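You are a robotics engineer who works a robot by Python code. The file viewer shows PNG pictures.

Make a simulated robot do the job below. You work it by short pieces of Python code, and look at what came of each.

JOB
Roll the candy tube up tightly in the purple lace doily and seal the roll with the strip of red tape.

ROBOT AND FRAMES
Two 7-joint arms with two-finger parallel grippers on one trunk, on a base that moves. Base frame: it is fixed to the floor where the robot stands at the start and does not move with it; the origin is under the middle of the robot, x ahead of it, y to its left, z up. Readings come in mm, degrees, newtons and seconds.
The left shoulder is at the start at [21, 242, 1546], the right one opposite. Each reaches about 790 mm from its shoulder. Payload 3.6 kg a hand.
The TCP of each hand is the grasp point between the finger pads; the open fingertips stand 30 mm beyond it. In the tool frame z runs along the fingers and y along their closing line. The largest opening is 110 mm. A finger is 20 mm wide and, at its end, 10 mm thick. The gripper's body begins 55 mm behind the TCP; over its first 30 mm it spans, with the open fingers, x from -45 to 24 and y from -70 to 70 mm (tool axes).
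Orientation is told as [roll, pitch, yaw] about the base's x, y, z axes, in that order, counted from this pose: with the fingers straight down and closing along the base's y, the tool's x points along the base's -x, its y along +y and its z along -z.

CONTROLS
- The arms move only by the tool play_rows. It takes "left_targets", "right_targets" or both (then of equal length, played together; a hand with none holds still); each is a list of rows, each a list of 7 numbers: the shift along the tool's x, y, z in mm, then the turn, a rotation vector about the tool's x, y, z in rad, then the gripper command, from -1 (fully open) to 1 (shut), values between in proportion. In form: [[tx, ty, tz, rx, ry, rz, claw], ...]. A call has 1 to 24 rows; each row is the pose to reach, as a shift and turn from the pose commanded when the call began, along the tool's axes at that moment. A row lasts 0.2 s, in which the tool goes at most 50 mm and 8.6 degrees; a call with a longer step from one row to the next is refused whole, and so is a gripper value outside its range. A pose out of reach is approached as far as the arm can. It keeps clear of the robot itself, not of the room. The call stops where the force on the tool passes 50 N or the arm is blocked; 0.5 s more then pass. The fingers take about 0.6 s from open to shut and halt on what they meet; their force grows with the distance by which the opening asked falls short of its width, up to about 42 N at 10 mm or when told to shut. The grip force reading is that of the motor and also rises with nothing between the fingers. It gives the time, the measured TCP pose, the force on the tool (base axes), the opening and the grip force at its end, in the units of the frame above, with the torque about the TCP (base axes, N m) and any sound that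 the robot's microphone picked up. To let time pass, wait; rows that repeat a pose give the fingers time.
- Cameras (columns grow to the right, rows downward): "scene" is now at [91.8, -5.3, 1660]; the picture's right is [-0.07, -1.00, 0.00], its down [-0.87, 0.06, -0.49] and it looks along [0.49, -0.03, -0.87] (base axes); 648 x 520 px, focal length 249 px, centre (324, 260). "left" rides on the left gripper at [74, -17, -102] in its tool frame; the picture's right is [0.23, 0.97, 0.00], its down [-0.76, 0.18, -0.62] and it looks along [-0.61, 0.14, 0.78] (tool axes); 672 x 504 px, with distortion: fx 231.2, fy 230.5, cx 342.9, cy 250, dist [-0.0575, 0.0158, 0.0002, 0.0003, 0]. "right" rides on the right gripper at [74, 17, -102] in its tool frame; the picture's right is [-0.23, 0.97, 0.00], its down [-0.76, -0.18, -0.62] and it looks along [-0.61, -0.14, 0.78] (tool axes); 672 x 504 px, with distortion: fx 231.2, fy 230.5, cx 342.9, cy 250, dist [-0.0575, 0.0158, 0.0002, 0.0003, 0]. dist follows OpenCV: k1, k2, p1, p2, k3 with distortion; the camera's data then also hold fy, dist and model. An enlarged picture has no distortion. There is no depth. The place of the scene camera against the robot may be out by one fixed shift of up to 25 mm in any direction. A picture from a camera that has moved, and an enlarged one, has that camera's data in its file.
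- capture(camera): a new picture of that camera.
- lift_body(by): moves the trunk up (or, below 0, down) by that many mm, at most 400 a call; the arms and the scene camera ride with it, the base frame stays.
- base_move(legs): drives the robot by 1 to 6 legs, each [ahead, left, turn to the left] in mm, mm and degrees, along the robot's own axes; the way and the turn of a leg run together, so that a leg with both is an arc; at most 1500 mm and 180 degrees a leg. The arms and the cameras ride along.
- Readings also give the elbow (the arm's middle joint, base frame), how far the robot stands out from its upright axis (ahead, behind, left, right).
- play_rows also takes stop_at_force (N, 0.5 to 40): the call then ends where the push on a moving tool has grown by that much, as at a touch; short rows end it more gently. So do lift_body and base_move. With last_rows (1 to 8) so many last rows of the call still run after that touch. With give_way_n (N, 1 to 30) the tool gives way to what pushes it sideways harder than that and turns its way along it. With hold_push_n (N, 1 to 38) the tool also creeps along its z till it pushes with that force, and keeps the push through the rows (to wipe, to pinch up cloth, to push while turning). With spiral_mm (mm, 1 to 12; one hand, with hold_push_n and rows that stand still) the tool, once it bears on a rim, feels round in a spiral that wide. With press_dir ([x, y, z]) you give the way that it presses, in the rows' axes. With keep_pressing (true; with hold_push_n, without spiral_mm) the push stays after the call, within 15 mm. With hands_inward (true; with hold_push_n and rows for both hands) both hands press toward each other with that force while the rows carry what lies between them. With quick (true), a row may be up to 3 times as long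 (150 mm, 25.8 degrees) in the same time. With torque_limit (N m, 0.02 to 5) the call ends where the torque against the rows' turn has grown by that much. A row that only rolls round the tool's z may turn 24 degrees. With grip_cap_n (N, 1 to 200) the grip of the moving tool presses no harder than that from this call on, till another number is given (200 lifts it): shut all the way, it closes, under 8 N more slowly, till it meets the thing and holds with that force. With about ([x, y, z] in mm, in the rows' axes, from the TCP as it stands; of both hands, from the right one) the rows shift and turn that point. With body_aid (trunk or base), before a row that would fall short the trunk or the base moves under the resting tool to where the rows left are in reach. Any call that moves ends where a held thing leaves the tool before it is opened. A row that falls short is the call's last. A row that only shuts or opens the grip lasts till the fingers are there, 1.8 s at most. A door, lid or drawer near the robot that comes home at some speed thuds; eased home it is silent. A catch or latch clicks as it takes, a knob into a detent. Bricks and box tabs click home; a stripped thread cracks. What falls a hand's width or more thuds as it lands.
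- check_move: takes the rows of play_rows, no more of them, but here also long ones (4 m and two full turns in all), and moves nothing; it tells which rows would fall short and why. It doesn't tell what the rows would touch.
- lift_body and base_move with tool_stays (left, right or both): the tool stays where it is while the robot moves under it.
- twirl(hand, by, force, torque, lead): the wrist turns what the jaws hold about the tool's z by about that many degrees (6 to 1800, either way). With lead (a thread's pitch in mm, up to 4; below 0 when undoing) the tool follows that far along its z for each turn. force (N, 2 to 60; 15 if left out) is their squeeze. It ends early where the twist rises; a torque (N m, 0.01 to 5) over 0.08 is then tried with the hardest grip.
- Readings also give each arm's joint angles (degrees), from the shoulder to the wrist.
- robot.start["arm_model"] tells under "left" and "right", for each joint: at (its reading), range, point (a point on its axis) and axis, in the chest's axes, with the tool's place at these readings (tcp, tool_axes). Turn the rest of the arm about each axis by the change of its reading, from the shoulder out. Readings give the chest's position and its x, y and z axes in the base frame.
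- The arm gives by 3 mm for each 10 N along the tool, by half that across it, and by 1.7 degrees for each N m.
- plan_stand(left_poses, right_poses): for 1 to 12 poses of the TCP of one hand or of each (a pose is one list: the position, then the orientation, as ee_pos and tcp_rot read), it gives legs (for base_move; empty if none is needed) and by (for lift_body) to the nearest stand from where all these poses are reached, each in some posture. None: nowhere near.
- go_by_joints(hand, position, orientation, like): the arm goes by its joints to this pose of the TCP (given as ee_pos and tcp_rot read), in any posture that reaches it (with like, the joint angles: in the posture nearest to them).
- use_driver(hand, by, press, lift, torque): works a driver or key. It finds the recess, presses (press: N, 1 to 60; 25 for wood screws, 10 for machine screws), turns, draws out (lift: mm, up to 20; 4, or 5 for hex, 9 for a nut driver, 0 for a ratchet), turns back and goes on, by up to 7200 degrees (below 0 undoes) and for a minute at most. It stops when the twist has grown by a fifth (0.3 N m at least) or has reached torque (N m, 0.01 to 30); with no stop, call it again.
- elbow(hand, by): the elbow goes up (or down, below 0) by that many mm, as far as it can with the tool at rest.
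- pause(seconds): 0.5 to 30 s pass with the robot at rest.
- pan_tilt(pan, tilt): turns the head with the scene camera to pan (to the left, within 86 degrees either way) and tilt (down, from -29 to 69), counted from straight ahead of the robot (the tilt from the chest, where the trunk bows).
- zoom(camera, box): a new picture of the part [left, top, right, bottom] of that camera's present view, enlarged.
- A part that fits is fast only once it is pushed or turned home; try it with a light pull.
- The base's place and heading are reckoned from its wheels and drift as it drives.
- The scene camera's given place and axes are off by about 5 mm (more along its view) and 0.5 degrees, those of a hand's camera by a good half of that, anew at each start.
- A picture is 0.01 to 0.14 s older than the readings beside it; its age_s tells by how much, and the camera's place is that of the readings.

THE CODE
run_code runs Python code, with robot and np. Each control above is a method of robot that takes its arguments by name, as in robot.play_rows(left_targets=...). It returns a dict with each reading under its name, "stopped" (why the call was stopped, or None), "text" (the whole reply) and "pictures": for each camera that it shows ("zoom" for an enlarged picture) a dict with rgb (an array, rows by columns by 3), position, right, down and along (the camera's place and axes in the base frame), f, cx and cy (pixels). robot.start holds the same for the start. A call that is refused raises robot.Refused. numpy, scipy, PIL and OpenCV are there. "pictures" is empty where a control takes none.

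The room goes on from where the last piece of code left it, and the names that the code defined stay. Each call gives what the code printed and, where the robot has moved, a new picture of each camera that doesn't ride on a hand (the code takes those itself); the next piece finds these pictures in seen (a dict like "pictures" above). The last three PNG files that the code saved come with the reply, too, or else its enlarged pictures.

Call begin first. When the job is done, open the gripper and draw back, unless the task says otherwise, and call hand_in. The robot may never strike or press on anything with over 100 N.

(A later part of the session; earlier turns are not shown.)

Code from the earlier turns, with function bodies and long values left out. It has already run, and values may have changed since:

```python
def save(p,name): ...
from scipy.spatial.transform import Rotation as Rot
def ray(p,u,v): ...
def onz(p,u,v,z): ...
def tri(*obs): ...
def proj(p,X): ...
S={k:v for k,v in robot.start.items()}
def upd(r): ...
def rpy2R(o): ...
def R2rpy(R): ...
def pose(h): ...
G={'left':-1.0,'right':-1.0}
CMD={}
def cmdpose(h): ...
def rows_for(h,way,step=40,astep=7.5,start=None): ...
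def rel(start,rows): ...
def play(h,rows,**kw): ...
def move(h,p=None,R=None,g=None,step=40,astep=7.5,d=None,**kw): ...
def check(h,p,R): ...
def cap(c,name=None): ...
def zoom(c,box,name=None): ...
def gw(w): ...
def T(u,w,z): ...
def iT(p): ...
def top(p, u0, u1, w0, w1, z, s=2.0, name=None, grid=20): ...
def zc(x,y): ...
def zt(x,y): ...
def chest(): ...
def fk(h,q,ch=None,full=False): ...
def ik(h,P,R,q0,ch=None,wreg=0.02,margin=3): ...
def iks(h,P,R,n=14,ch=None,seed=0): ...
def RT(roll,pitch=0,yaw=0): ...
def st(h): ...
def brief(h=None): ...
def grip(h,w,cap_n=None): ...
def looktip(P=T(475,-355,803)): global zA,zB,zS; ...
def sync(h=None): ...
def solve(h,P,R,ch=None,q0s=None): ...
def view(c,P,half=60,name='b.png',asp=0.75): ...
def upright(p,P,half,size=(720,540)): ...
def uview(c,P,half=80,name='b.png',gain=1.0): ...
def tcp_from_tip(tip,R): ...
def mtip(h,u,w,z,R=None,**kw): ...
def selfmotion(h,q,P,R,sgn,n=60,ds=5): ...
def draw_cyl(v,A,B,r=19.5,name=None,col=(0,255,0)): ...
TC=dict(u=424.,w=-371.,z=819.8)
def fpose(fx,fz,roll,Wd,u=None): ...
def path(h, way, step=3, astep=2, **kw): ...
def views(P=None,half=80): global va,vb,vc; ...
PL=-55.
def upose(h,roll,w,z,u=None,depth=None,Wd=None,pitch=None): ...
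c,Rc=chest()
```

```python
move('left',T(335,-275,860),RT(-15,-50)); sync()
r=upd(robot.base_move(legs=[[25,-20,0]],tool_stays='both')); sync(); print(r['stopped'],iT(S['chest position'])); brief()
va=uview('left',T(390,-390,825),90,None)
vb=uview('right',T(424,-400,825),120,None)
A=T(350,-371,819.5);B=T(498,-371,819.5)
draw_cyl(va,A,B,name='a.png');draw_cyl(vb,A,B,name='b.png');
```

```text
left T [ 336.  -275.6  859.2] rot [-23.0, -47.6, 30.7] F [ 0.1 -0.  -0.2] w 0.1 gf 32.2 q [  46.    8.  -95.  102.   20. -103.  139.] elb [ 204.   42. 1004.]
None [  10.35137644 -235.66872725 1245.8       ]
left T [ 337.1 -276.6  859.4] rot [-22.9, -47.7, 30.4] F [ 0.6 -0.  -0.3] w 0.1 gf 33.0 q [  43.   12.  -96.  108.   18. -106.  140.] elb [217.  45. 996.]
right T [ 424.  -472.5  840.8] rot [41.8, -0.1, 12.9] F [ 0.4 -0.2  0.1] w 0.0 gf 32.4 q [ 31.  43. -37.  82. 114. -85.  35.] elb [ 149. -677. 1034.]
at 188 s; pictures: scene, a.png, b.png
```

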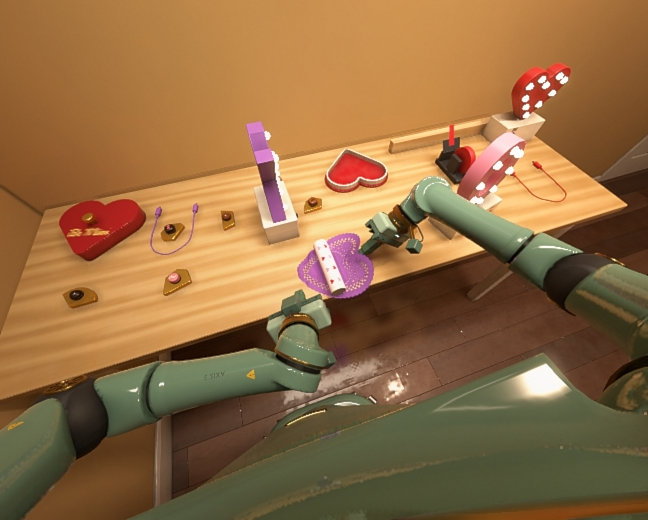

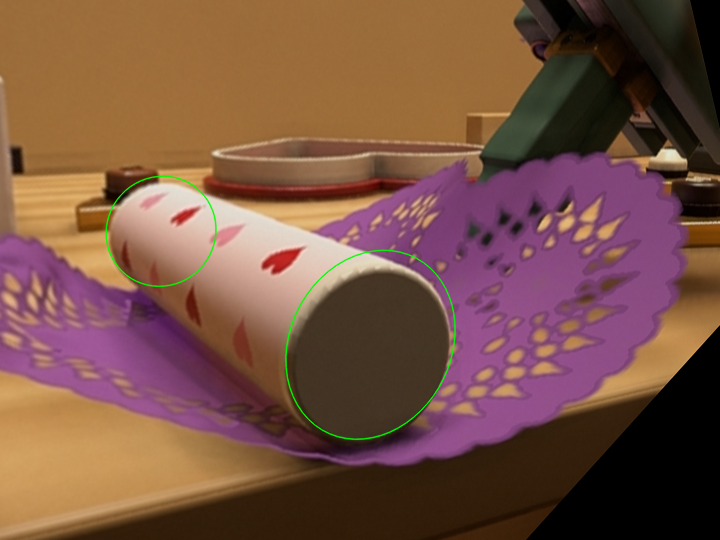

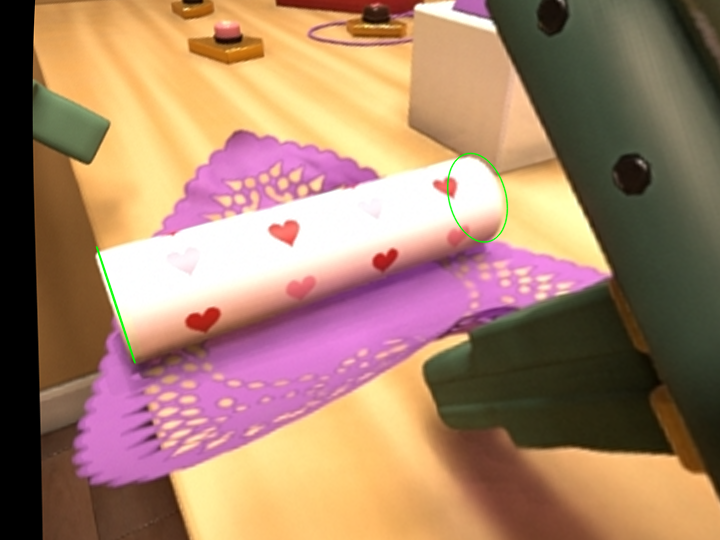

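```python
PL=-50.
grip('left',54,200)
path('left',[upose('left',-5,-345,880),upose('left',5,-371,855)],step=15,astep=5); sync()
path('left',[upose('left',8,-371,820,depth=7)],step=5); sync()
views()
```

```text
left T [ 337.  -276.5  859.6] rot [-22.8, -47.7, 30.5] F [ 0.5 -0.6 -0.5] w 54.0 gf 0.0 q [  43.   12.  -96.  108.   18. -106.  139.] elb [215.  44. 994.]
left T [ 359.6 -372.2  877.4] rot [7.7, -49.7, 7.1] F [ 0.  -0.3  0.1] w 54.0 gf 0.1 q [  44.  -13.  -91.   81.   29. -120.  128.] elb [ 214.  -92. 1010.]
left T [ 358.3 -373.2  840.3] rot [12.4, -49.5, 3.5] F [ 0.6  0.1 -0.1] w 54.0 gf 0.2 q [  44.  -16.  -96.   72.   28. -115.  128.] elb [ 208. -105. 1012.]
at 193 s; pictures: scene, a.png, b.png, c.png
```

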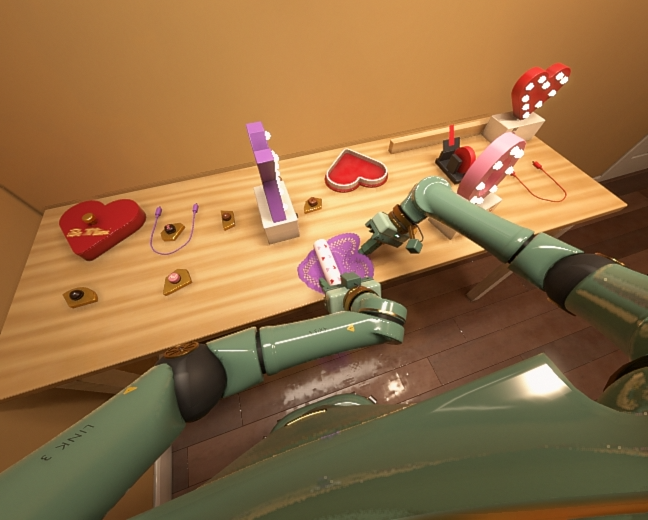

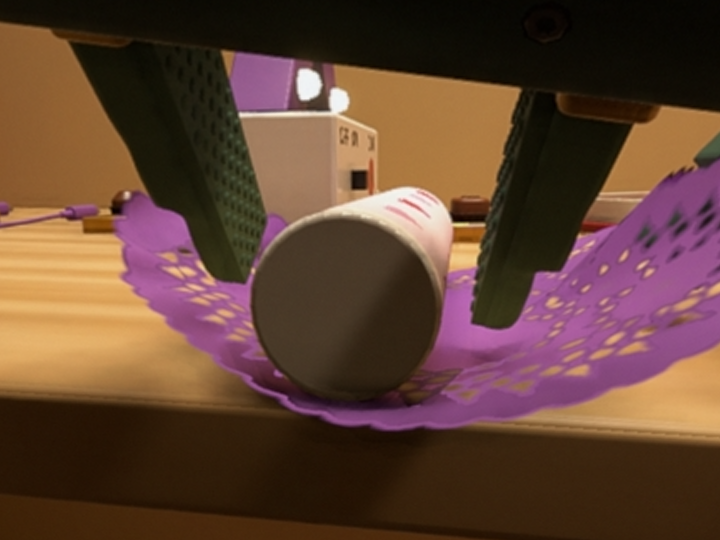

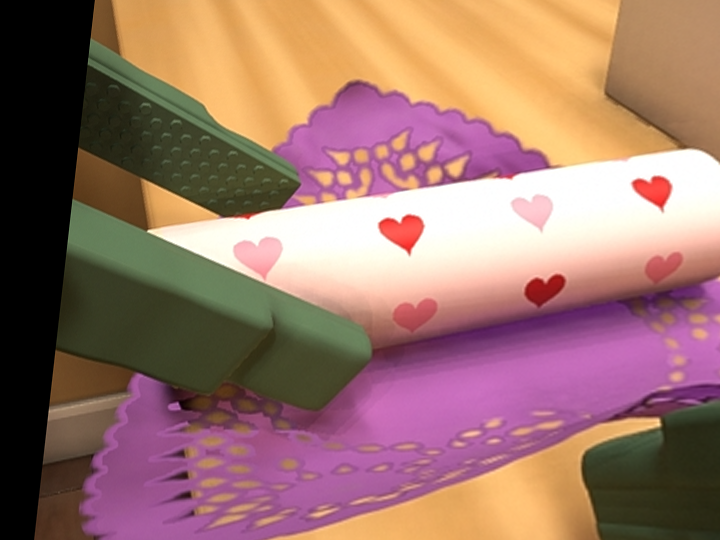

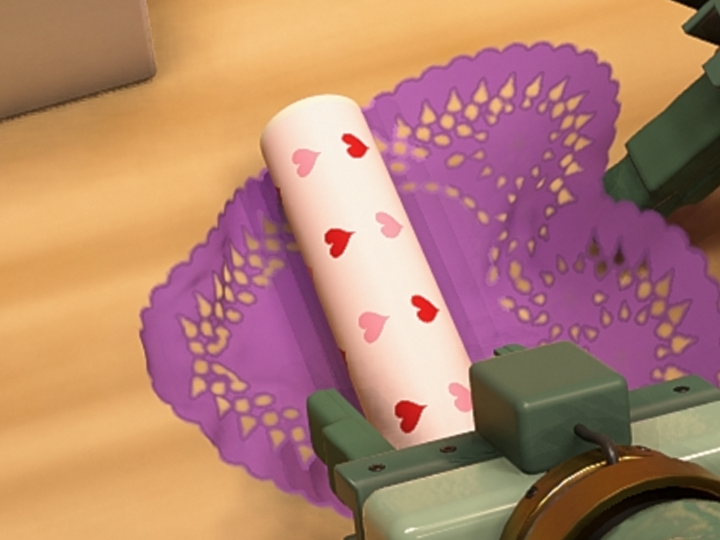

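```python
grip('left',0,10)
sync()
path('left',[upose('left',-24,-360,820.3,depth=7)],step=2,astep=3); sync()
va=uview('left',T(370,-360,825),70,'a.png')
grip('left',52,200)
upd(robot.pause(seconds=1))
path('left',[upose('left',-15,-352,870,depth=7)],step=8); sync()
va=uview('left',T(380,-370,825),90,None)
vb=uview('right',T(424,-390,825),120,None)
A=T(350,-360,819.5);B=T(498,-360,819.5)
draw_cyl(va,A,B,name='b.png');draw_cyl(vb,A,B,name='c.png');
```

```text
left T [ 359.3 -374.8  839.3] rot [12.5, -49.4, 3.6] F [-0.6  0.1  0.7] w 38.3 gf 9.3 q [  44.  -16.  -96.   71.   28. -115.  128.] elb [ 208. -105. 1012.]
left T [ 359.7 -352.   839.8] rot [-34.7, -44.2, 38.6] F [ 0.7 -0.1  0.1] w 38.3 gf 9.4 q [ 45.   1. -98.  91.  12. -91. 144.] elb [ 228.  -18. 1001.]
left T [ 359.2 -351.9  839.5] rot [-35.0, -44.4, 38.9] F [-0.2 -0.7  1.2] w 51.8 gf 0.2 q [ 45.   1. -98.  91.  12. -91. 144.] elb [ 228.  -18. 1001.]
left T [ 359.2 -347.7  887.8] rot [-22.7, -47.8, 30.3] F [-0.1  0.2  1.1] w 52.2 gf 0.0 q [  46.   -1.  -92.   97.   24. -108.  138.] elb [ 232.  -31. 1008.]
at 201 s; pictures: scene, a.png, b.png, c.png
```

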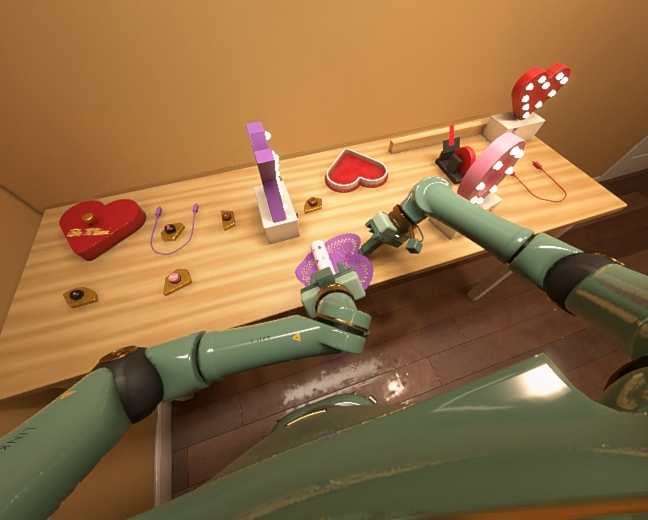

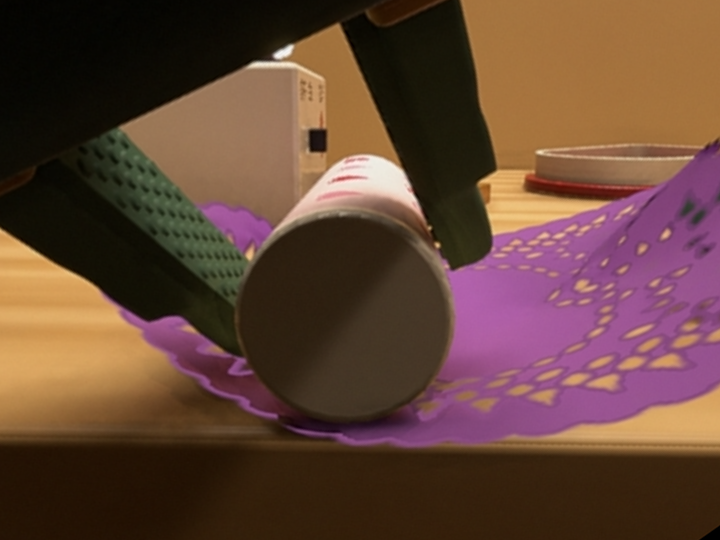

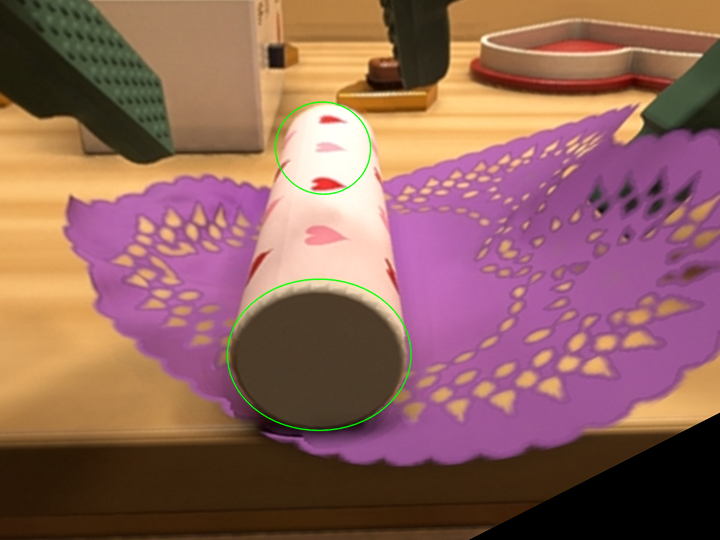

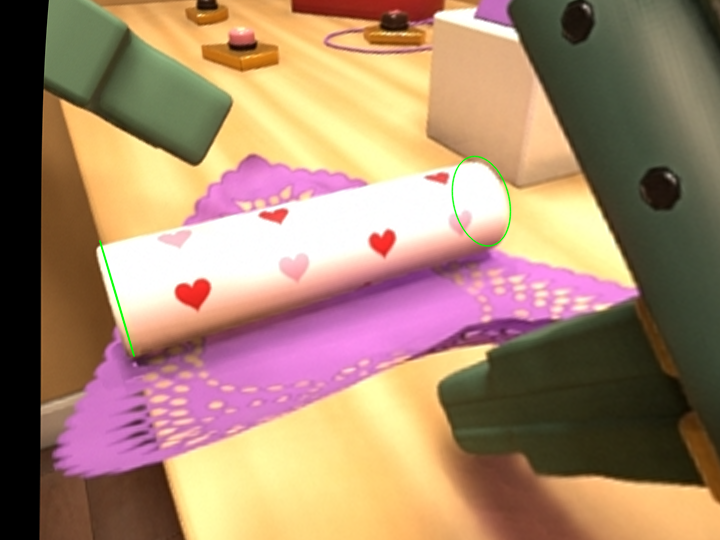

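```python
TC['w']=-360.
path('left',[upose('left',-10,-345,875,u=335)],step=10); sync()
path('right',[fpose(-70,-2,42,0,u=445),fpose(-58,4,36,0,u=462),fpose(-46,20,28,0,u=464)],step=3); sync()
va=uview('left',T(390,-385,835),100,'a.png')
vb=uview('right',T(424,-390,835),110,'b.png')
vc=uview('scene',T(424,-380,820),130,'c.png')
```

```text
off by 9.8
left T [ 321.7 -342.2  895.3] rot [-17.3, -48.8, 26.3] F [ 0.8  0.2 -0.5] w 52.2 gf 0.0 q [  41.   -2.  -92.  102.   25. -119.  138.] elb [210. -30. 990.]
right T [ 463.  -420.7  866.2] rot [28.2, -0.1, 12.8] F [-1.2 -0.9  0.1] w 0.0 gf 32.6 q [ 44.  36. -47.  84. 101. -91.  56.] elb [ 209. -646. 1047.]
at 209 s; pictures: scene, a.png, b.png, c.png
```

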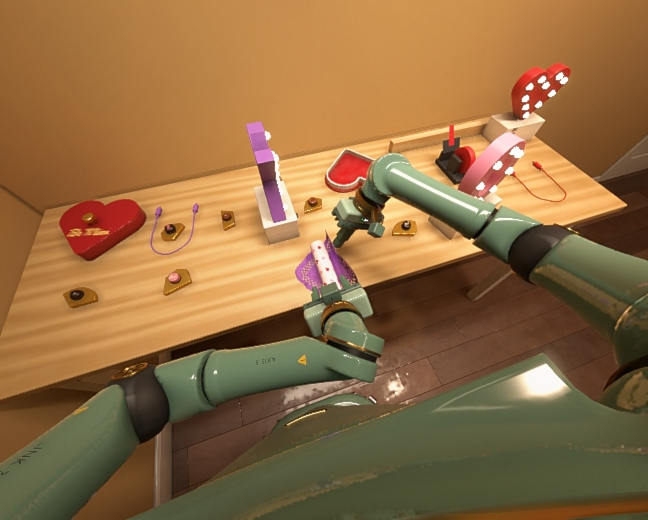

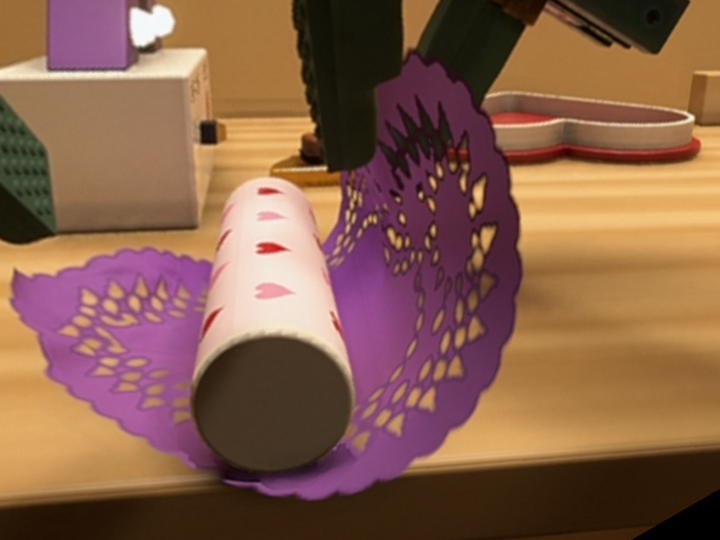

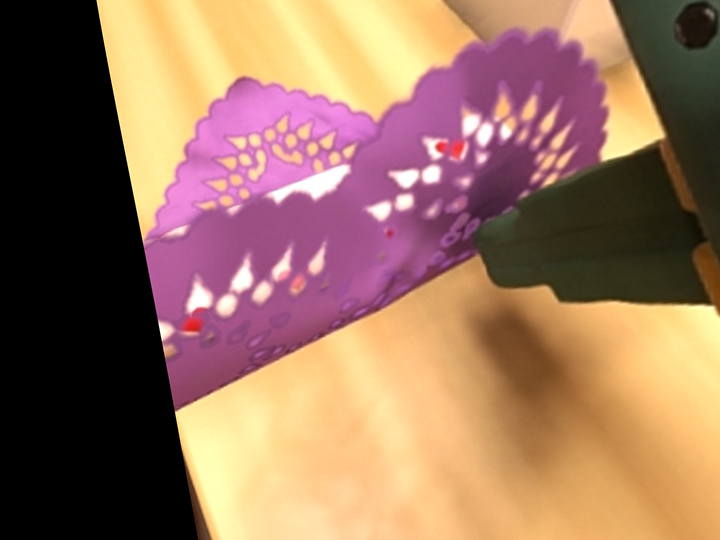

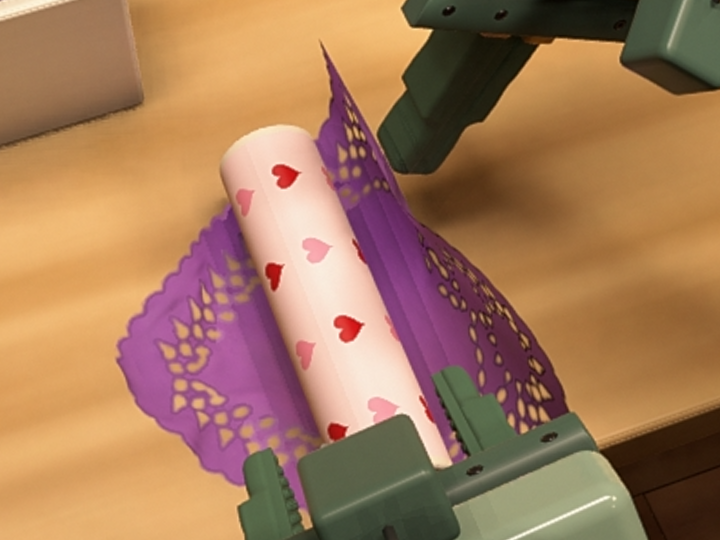

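```python
def lpose(fx,fz,roll,Wd,u=382.):
    """left hand: lowest inner corner of the front finger at (fx,fz) from the tube's centre"""
    R=RT(roll,PL);rad=RT(roll)[:,2]
    tip=T(u,TC['w']+fx,TC['z']+fz)-rad*10*abs(np.sin(np.radians(PL)))
    return (tip-30*R[:,2]-Wd/2*R[:,1],R,gw(Wd) if Wd>0 else 1.0)
grip('left',0); sync()
way=[lpose(0,82,-5,0,u=352),lpose(-78,82,-5,0,u=352),lpose(-78,25,-5,0,u=360),lpose(-70,18,-5,0,u=380)]
for w_ in way: print(solve('left',w_[0],w_[1],q0s=[S['left_joint angles']]))
r=robot.check_move(left_targets=rel(cmdpose('left'),way)); print(r['text'])
```

```text
left T [ 321.5 -342.1  895.6] rot [-17.3, -48.6, 26.2] F [-0.3 -1.   1. ] w 0.0 gf 30.9 q [  41.   -2.  -92.  102.   25. -119.  138.] elb [209. -32. 992.]
(array([  40.31762278,   -7.37341979,  -86.79310406,   99.82552973,
         30.19616851, -128.92104837,  132.61511741]), np.float64(0.0029336751490783687))
(array([  44.51120565,  -20.        ,  -90.01007245,   82.33378853,
         30.17043998, -121.1940204 ,  133.26318868]), np.float64(6.202950462335173))
(array([  38.95195114,  -20.        ,  -90.05709749,   72.40865847,
         17.35428098, -107.21608066,  127.60610717]), np.float64(5.150377510627942))
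(array([  41.71387783,  -20.        ,  -90.56758927,   69.02120623,
         18.75108913, -104.1733568 ,  127.55514817]), np.float64(0.35144635269774627))
left hand would fall short: row 3 (row 3: the arm would meet the robot's body; short by 30.0 mm and 0.0 degrees; no clear posture reaches the last pose from here; it does with the base -71.0 mm ahead and -71.0 to the left; it does with the tool turned by [-9.0, -3.0, -11.0] degrees about the base axes; with body_aid the robot looks for a place from which the rows are in reach)
at 210 s; pictures: scene
```

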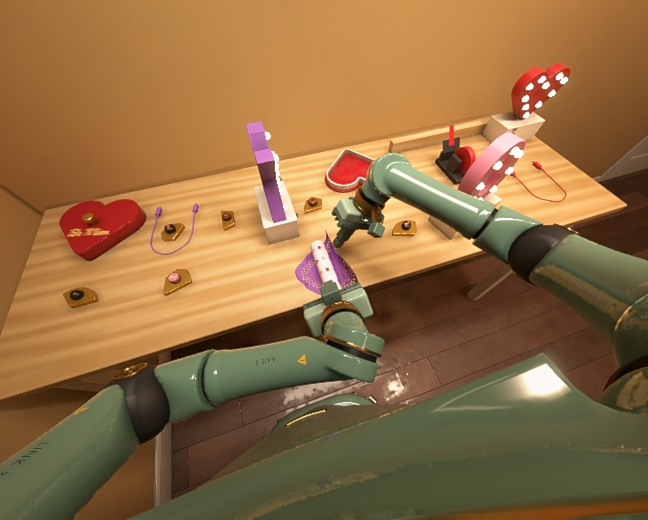

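```python
r=upd(robot.base_move(legs=[[-10,-45,0]],tool_stays='both')); sync(); print(r['stopped'],iT(S['chest position'])); brief()
way=[lpose(0,82,-5,0,u=355),lpose(-74,82,-5,0,u=355),lpose(-74,25,-5,0,u=368),lpose(-68,18,-5,0,u=382)]
r=robot.check_move(left_targets=rel(cmdpose('left'),way)); print(r['text'])
va=uview('left',T(390,-385,835),100,None)
vb=uview('right',T(424,-390,835),110,'b.png')
A=T(350,-360,819.5);B=T(498,-360,819.5)
draw_cyl(va,A,B,name='a.png');
```

```text
None [   7.03056023 -239.82831614 1246.2       ]
left T [ 321.7 -342.6  895.5] rot [-17.3, -48.6, 26.2] F [-0.2  0.6 -0.3] w 0.0 gf 31.6 q [  41.   -0.  -92.  103.   25. -119.  138.] elb [209. -32. 992.]
right T [ 463.4 -421.1  866. ] rot [28.2, -0.1, 12.8] F [ 0.4 -0.2  0. ] w 0.0 gf 32.4 q [ 44.  35. -48.  84. 101. -91.  56.] elb [ 208. -644. 1048.]
left hand would fall short: row 2 (row 2: the arm would meet the robot's body; short by 21.0 mm and 0.0 degrees; no clear posture reaches the last pose from here; it does with the base -71.0 mm ahead and -71.0 to the left; it does with the tool turned by [-9.0, -3.0, -11.0] degrees about the base axes; with body_aid the robot looks for a place from which the rows are in reach)
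at 211 s; pictures: scene, b.png, a.png
```

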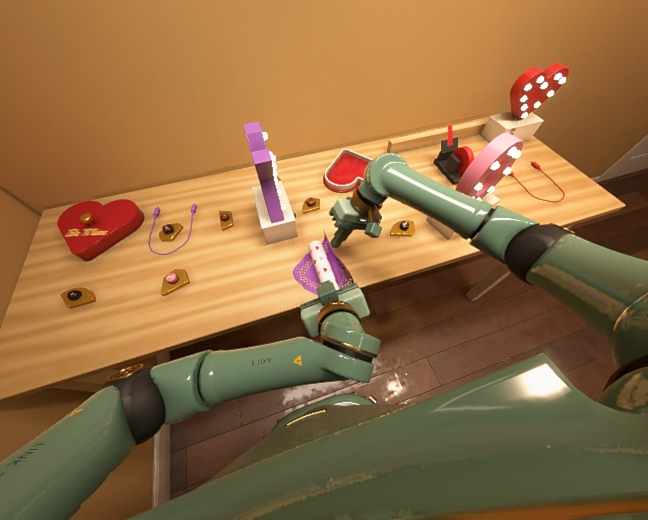

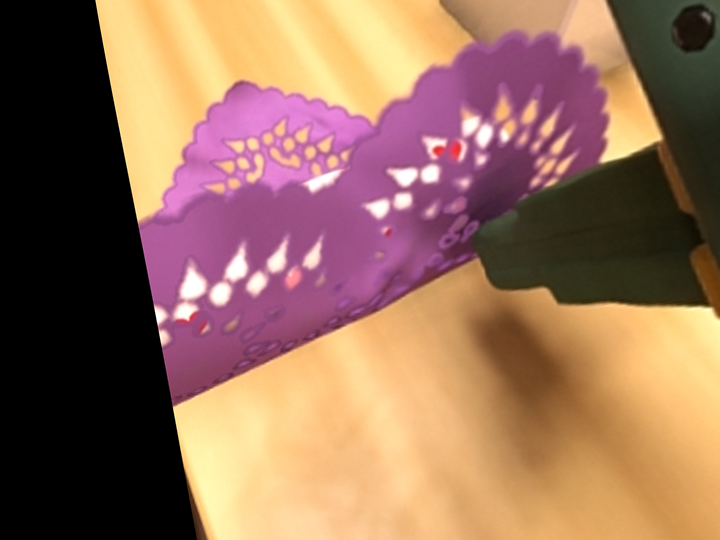

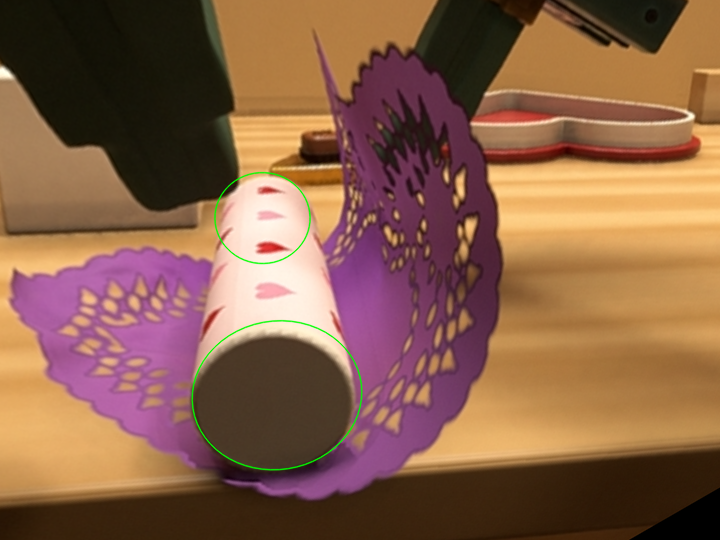

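```python
path('left',[lpose(30,72,-8,0,u=372)],step=10); sync()
r=upd(robot.base_move(legs=[[-8,-42,0]],tool_stays='both')); sync(); print([l for l in r['text'].split('\n') if ':' not in l[:22] or 'reach' in l],iT(S['chest position'])); brief()
way=[lpose(0,82,-5,0,u=358),lpose(-70,82,-5,0,u=358),lpose(-70,25,-5,0,u=370),lpose(-64,18,-5,0,u=382)]
r=robot.check_move(left_targets=rel(cmdpose('left'),way)); print(r['text'])
va=uview('left',T(390,-385,835),100,None)
draw_cyl(va,A,B,name='a.png');
```

```text
left T [ 348.6 -325.7  919. ] rot [-12.4, -49.3, 22.3] F [-0.4 -0.3 -0.6] w 0.0 gf 32.0 q [  43.    1.  -87.  106.   29. -122.  132.] elb [219. -21. 994.]
['trunk travel left (down, up): [-360.0, 403.0]'] [-1.68876323e-01 -2.81681489e+02  1.24650000e+03]
left T [ 347.6 -325.5  917.4] rot [-12.2, -49.4, 22.2] F [-0.  -0.2  0.3] w 0.0 gf 31.7 q [  44.    9.  -87.  112.   30. -121.  132.] elb [ 218.  -20. 1003.]
right T [ 463.1 -421.1  865.7] rot [28.2, -0.1, 12.8] F [0.1 0.2 0. ] w 0.0 gf 32.6 q [ 46.  30. -50.  82.  98. -90.  60.] elb [ 214. -659. 1043.]
every row is in reach
at 214 s; pictures: scene, a.png
```

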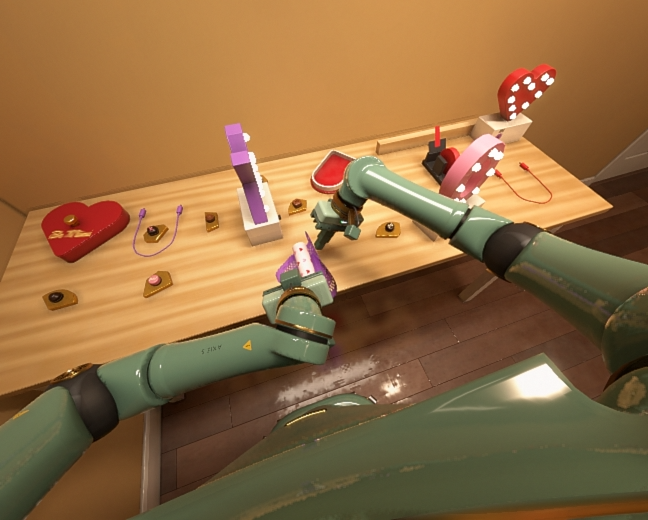

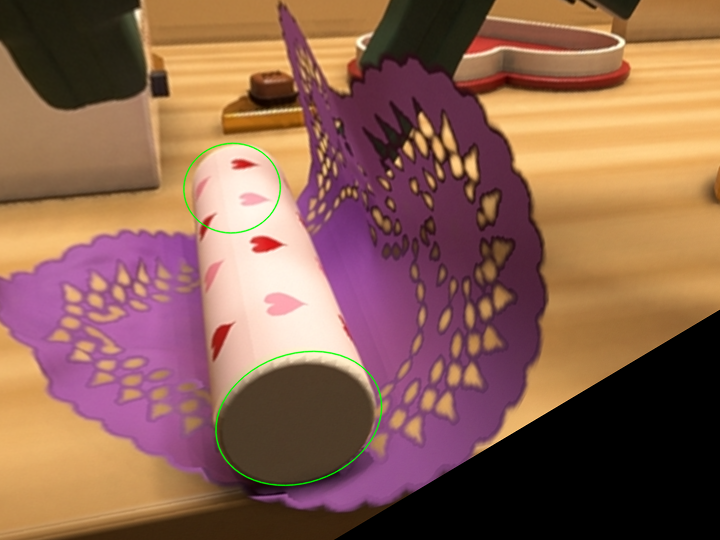

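```python
path('left',way[:2],step=12); sync()
va=uview('left',T(390,-405,845),100,'c.png')
path('left',way[2:],step=6); sync()
va=uview('left',T(380,-385,835),90,'a.png')
vb=uview('scene',T(424,-380,820),130,'b.png')
```

```text
left T [ 334.2 -426.   930.4] rot [-7.7, -49.3, 19.0] F [-1.2  0.2  1.2] w 0.0 gf 31.7 q [  43.  -11.  -86.   94.   31. -125.  131.] elb [ 203. -131. 1005.]
left T [ 359.6 -423.7  864.5] rot [-8.1, -49.9, 19.2] F [-0.4 -0.5  0.5] w 0.0 gf 31.7 q [  47.  -10.  -94.   82.   26. -108.  133.] elb [ 218. -125. 1014.]
at 220 s; pictures: scene, c.png, a.png, b.png
```

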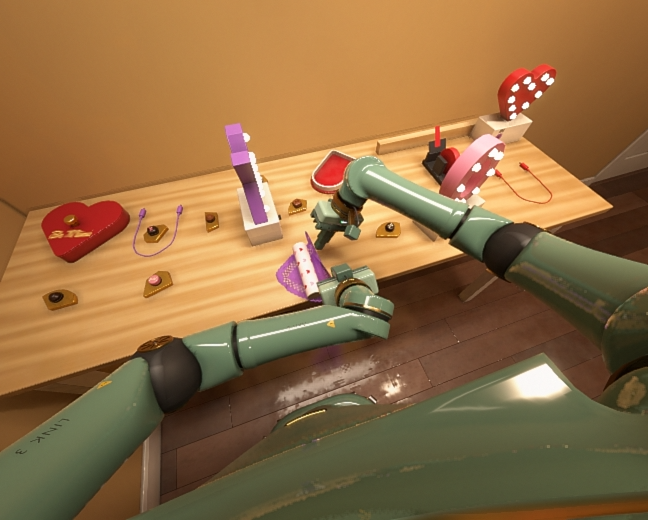

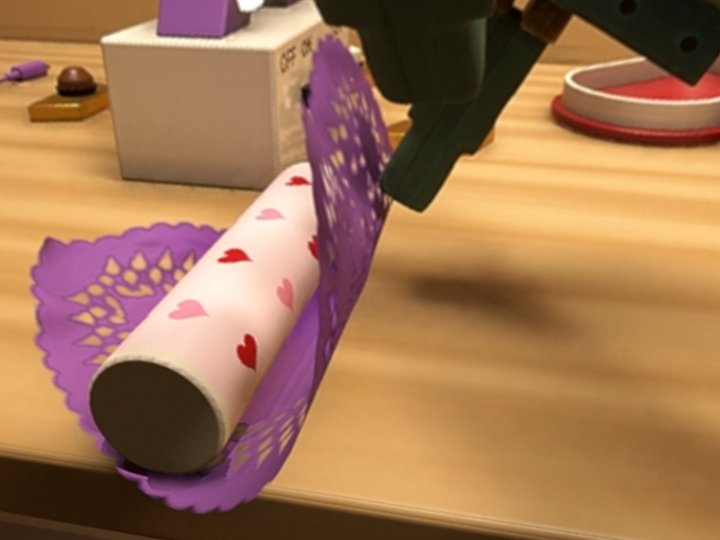

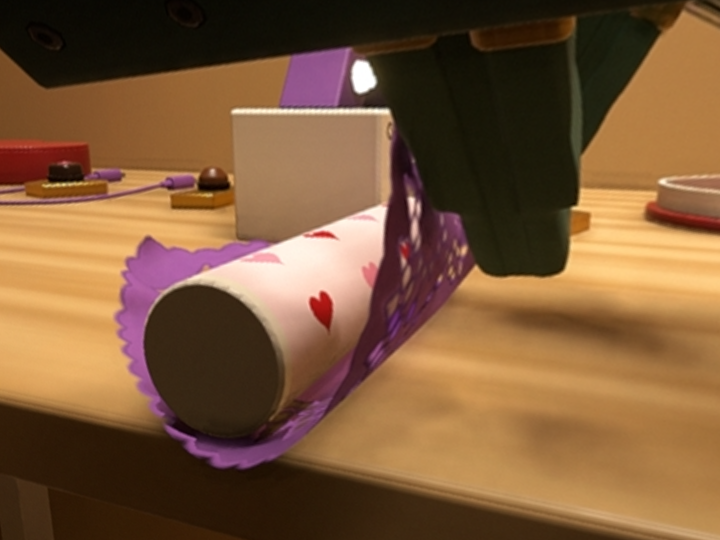

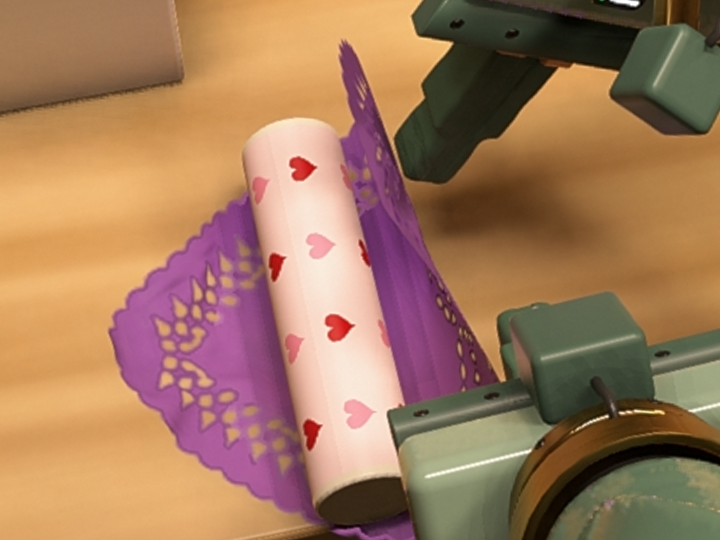

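```python
def path2(ways,step=3,astep=2,**kw):
    """ways: list of (left_way,right_way)"""
    sl,sr=cmdpose('left'),cmdpose('right');gl,gr=G['left'],G['right'];L=[];Rr=[]
    for wl,wr in ways:
        if wl is None: wl=(sl[0],sl[1],gl)
        if wr is None: wr=(sr[0],sr[1],gr)
        n=max(len(rows_for('left',[wl],step,astep,start=sl)),len(rows_for('right',[wr],step,astep,start=sr)))
        for (s0,g0,w_,out) in((sl,gl,wl,L),(sr,gr,wr,Rr)):
            rv=Rot.from_matrix(s0[1].T@w_[1]).as_rotvec()
            for i in range(1,n+1):
                out.append((s0[0]+(w_[0]-s0[0])*i/n,s0[1]@Rot.from_rotvec(rv*i/n).as_matrix(),g0+(w_[2]-g0)*i/n))
        sl,gl,sr,gr=(wl[0],wl[1]),wl[2],(wr[0],wr[1]),wr[2]
    while L:
        a,L=L[:24],L[24:];b,Rr=Rr[:24],Rr[24:]
        r=upd(robot.play_rows(left_targets=rel(cmdpose('left'),a),right_targets=rel(cmdpose('right'),b),**kw))
        G['left'],G['right']=a[-1][2],b[-1][2]
        if r['stopped']: print('STOP',r['stopped']); sync(); break
        CMD['left']=a[-1][:2];CMD['right']=b[-1][:2]
        e=[np.linalg.norm(CMD[h][0]-pose(h)[0]) for h in('left','right')]
        notes=[l for l in r['text'].split('\n') if 'reach' in l]
        if notes or max(e)>5:
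            print('off',np.round(e,1),notes); 
            if max(e)>5: sync(); break
    brief(); return r
def check2(ways):
    r=robot.check_move(left_targets=rel(cmdpose('left'),[w[0] for w in ways]),right_targets=rel(cmdpose('right'),[w[1] for w in ways])); print(r['text'])
UR=464.
ways=[(lpose(-42,22,0,0),fpose(-40,23,25,0,u=UR)),
      (lpose(-22,30,3,24),fpose(-22,30,22,24,u=UR)),
      (lpose(-2,29,8,44),fpose(-2,29,20,44,u=UR))]
ways2=[(lpose(10,25.5,10,48),fpose(10,25.5,18,48,u=UR)),(lpose(18,18,12,48),fpose(18,18,17,48,u=UR)),(lpose(24,0,14,47),fpose(24,0,15,47,u=UR))]
check2(ways+ways2)
path2(ways)
va=uview('left',T(370,-360,830),75,'a.png')
vb=uview('right',T(430,-360,830),100,'b.png')
vc=uview('scene',T(424,-360,820),110,'c.png')
```

```text
every row is in reach
left T [ 359.1 -387.2  871.2] rot [12.3, -49.6, 3.4] F [-0.2  0.7 -0.4] w 43.9 gf 0.1 q [  45.   -8.  -92.   85.   31. -122.  127.] elb [ 214. -113. 1007.]
right T [ 463.9 -392.8  870.6] rot [20.0, 0.2, 13.1] F [-0.8 -0.1 -0.5] w 43.9 gf 0.0 q [ 51.  25. -56.  82.  93. -96.  70.] elb [ 238. -636. 1054.]
at 223 s; pictures: scene, a.png, b.png, c.png
```

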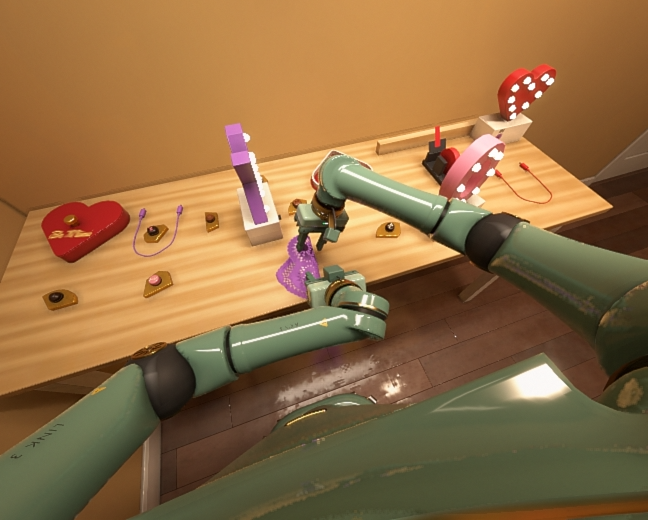

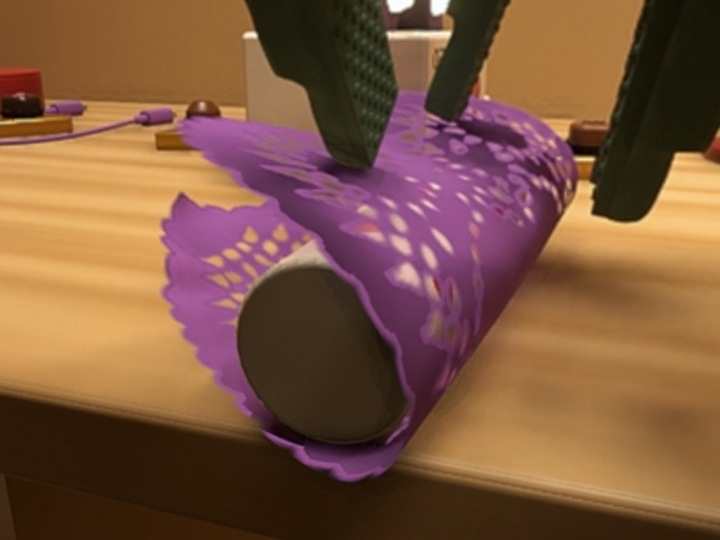

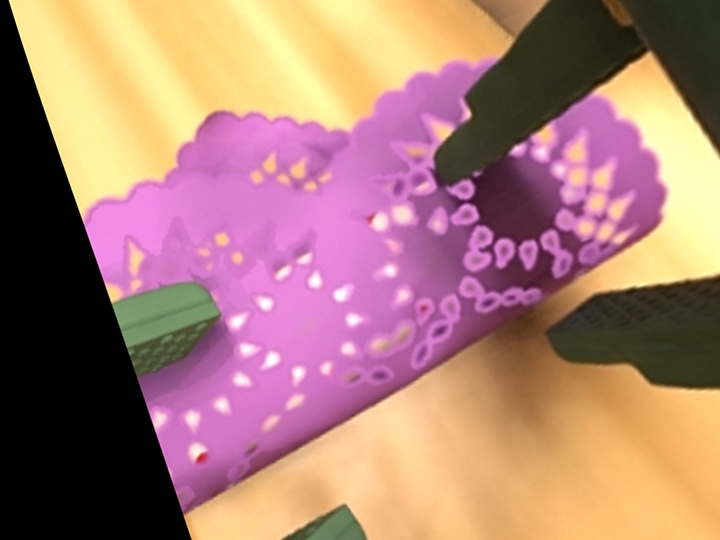

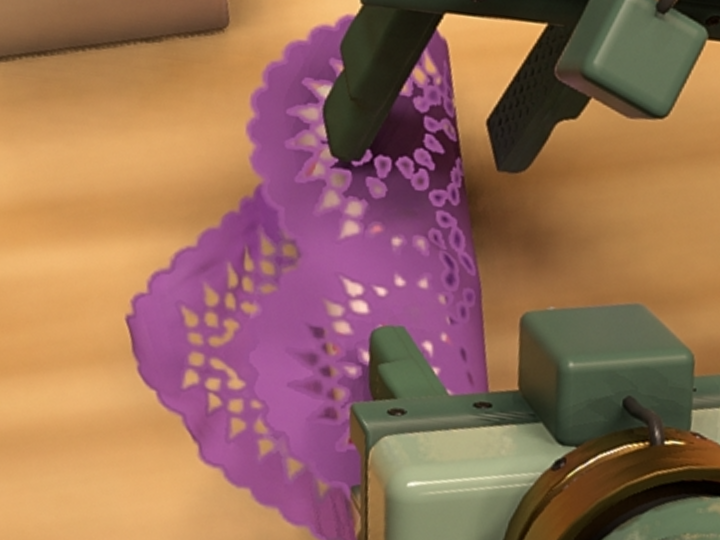

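```python
def views2(half=75):
    global va,vb,vc
    va=uview('left',T(370,TC['w'],TC['z']+5),half,'a.png',1.15)
    vb=uview('right',T(435,TC['w'],TC['z']+5),100,'b.png')
    vc=uview('scene',T(424,TC['w'],TC['z']),110,'c.png')
path2(ways2[:2],step=2.5)
views2()
```

```text
left T [ 358. -370.  859.] rot [18.6, -49.0, -1.7] F [ 0.   0.6 -0.1] w 48.2 gf 0.1 q [  45.   -7.  -93.   85.   32. -124.  127.] elb [ 213. -108. 1002.]
right T [ 464.7 -373.6  858.5] rot [16.8, 0.0, 13.1] F [0.2 0.1 0.9] w 48.1 gf 0.0 q [ 52.  22. -59.  79.  90. -96.  73.] elb [ 244. -617. 1047.]
at 226 s; pictures: scene, a.png, b.png, c.png
```

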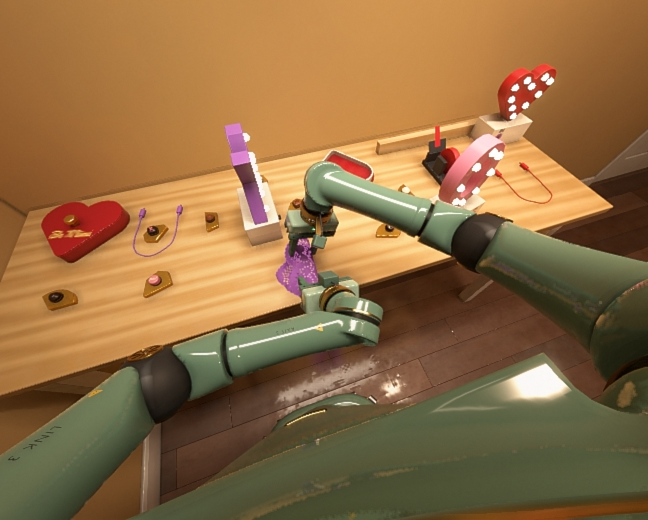

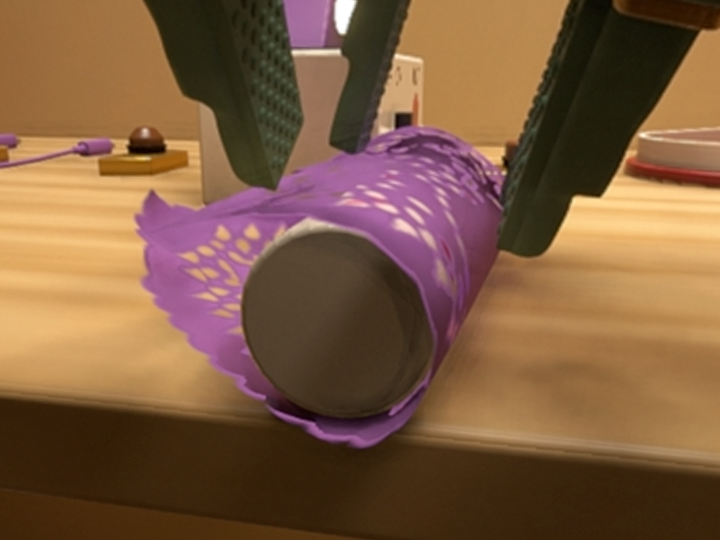

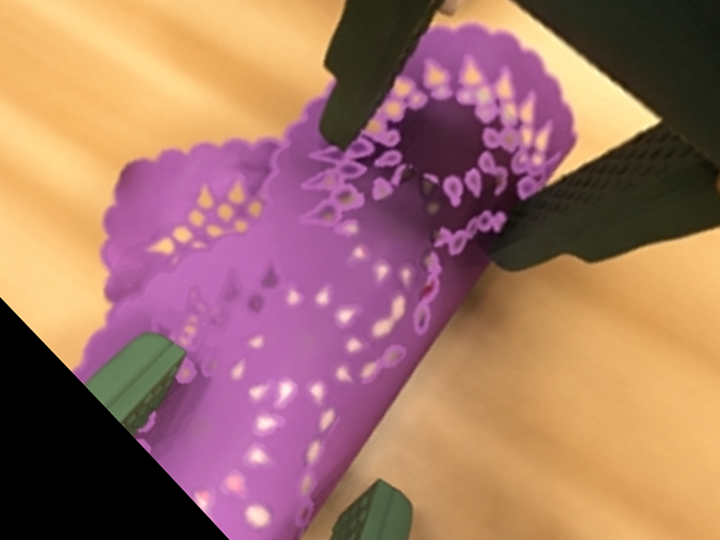

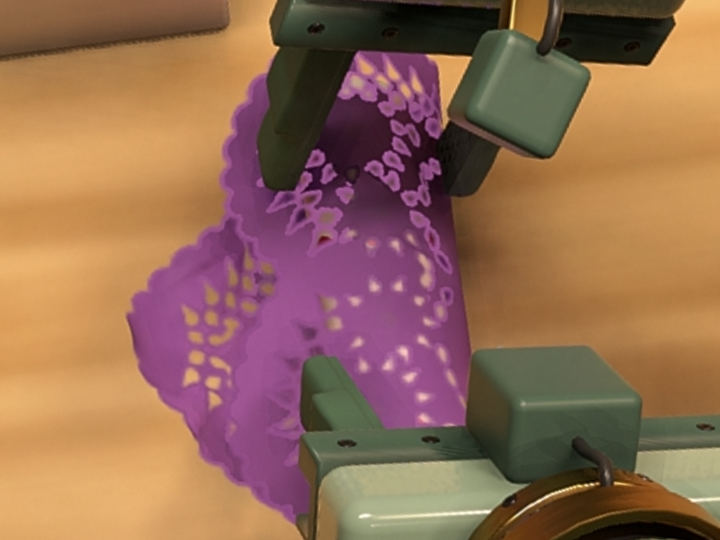

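```python
path2([(lpose(22,10,13,47),fpose(21.5,10,16,47,u=UR)),(lpose(24,1,14,47),fpose(23.5,1,15,46,u=UR))],step=2)
views2()
```

```text
left T [ 359.4 -364.7  840.7] rot [21.8, -48.4, -3.9] F [ 0.3 -0.5  1.5] w 46.9 gf 0.3 q [  44.   -7.  -95.   81.   30. -122.  126.] elb [ 210. -108. 1004.]
right T [ 464.7 -367.1  845.7] rot [15.2, 0.0, 13.2] F [ 0.5 -0.6  3.3] w 46.4 gf 0.7 q [ 52.  20. -60.  77.  88. -96.  73.] elb [ 249. -606. 1046.]
at 228 s; pictures: scene, a.png, b.png, c.png
```

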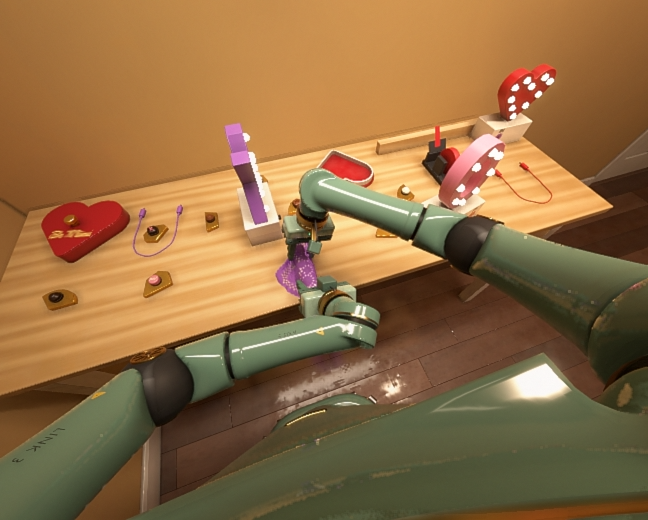

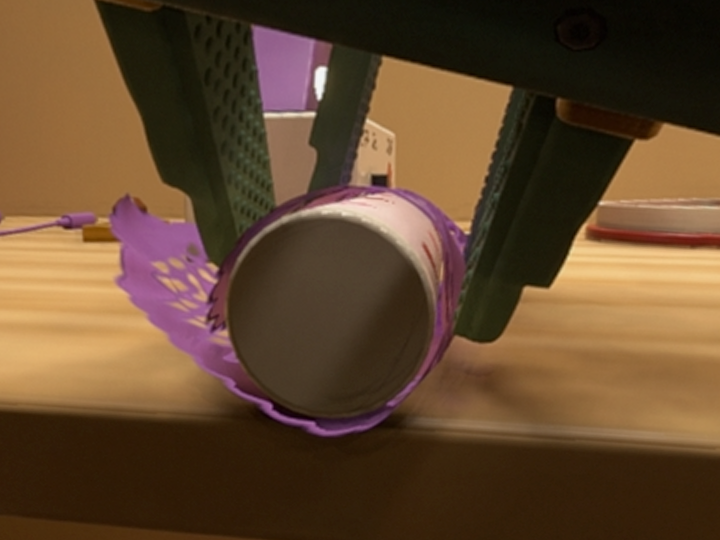

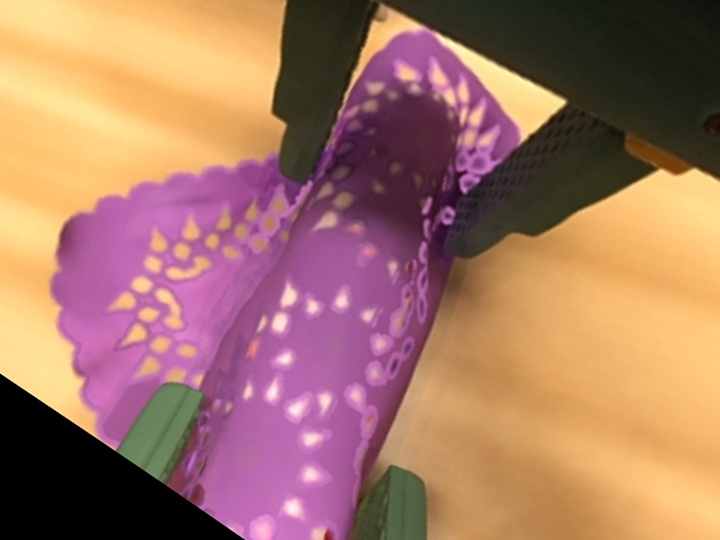

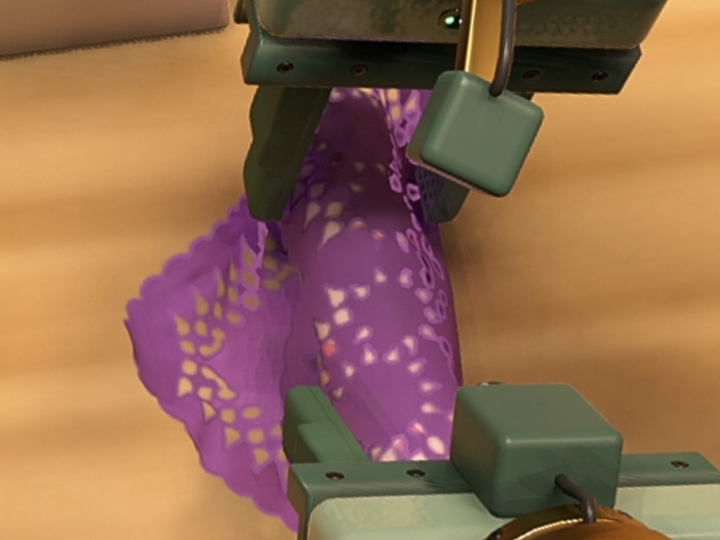

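```python
r=upd(robot.pause(seconds=0.6)); brief()
va=uview('left',T(360,TC['w']+5,TC['z']),42,'a.png',1.4)
vb=uview('right',T(470,TC['w']-5,TC['z']+5),55,'b.png',1.2)
vc=uview('scene',T(424,TC['w']+10,TC['z']),60,'c.png',1.3)
```

```text
left T [ 359.  -364.2  841.1] rot [21.8, -48.4, -3.8] F [-0.2 -0.5 -0.7] w 46.9 gf 0.0 q [  44.   -7.  -95.   81.   30. -122.  126.] elb [ 209. -109. 1004.]
right T [ 464.6 -366.8  845.6] rot [15.2, 0.0, 13.2] F [ 0.8 -0.6  3.9] w 46.4 gf 0.1 q [ 52.  20. -60.  77.  88. -96.  73.] elb [ 249. -606. 1046.]
at 229 s; pictures: scene, a.png, b.png, c.png
```

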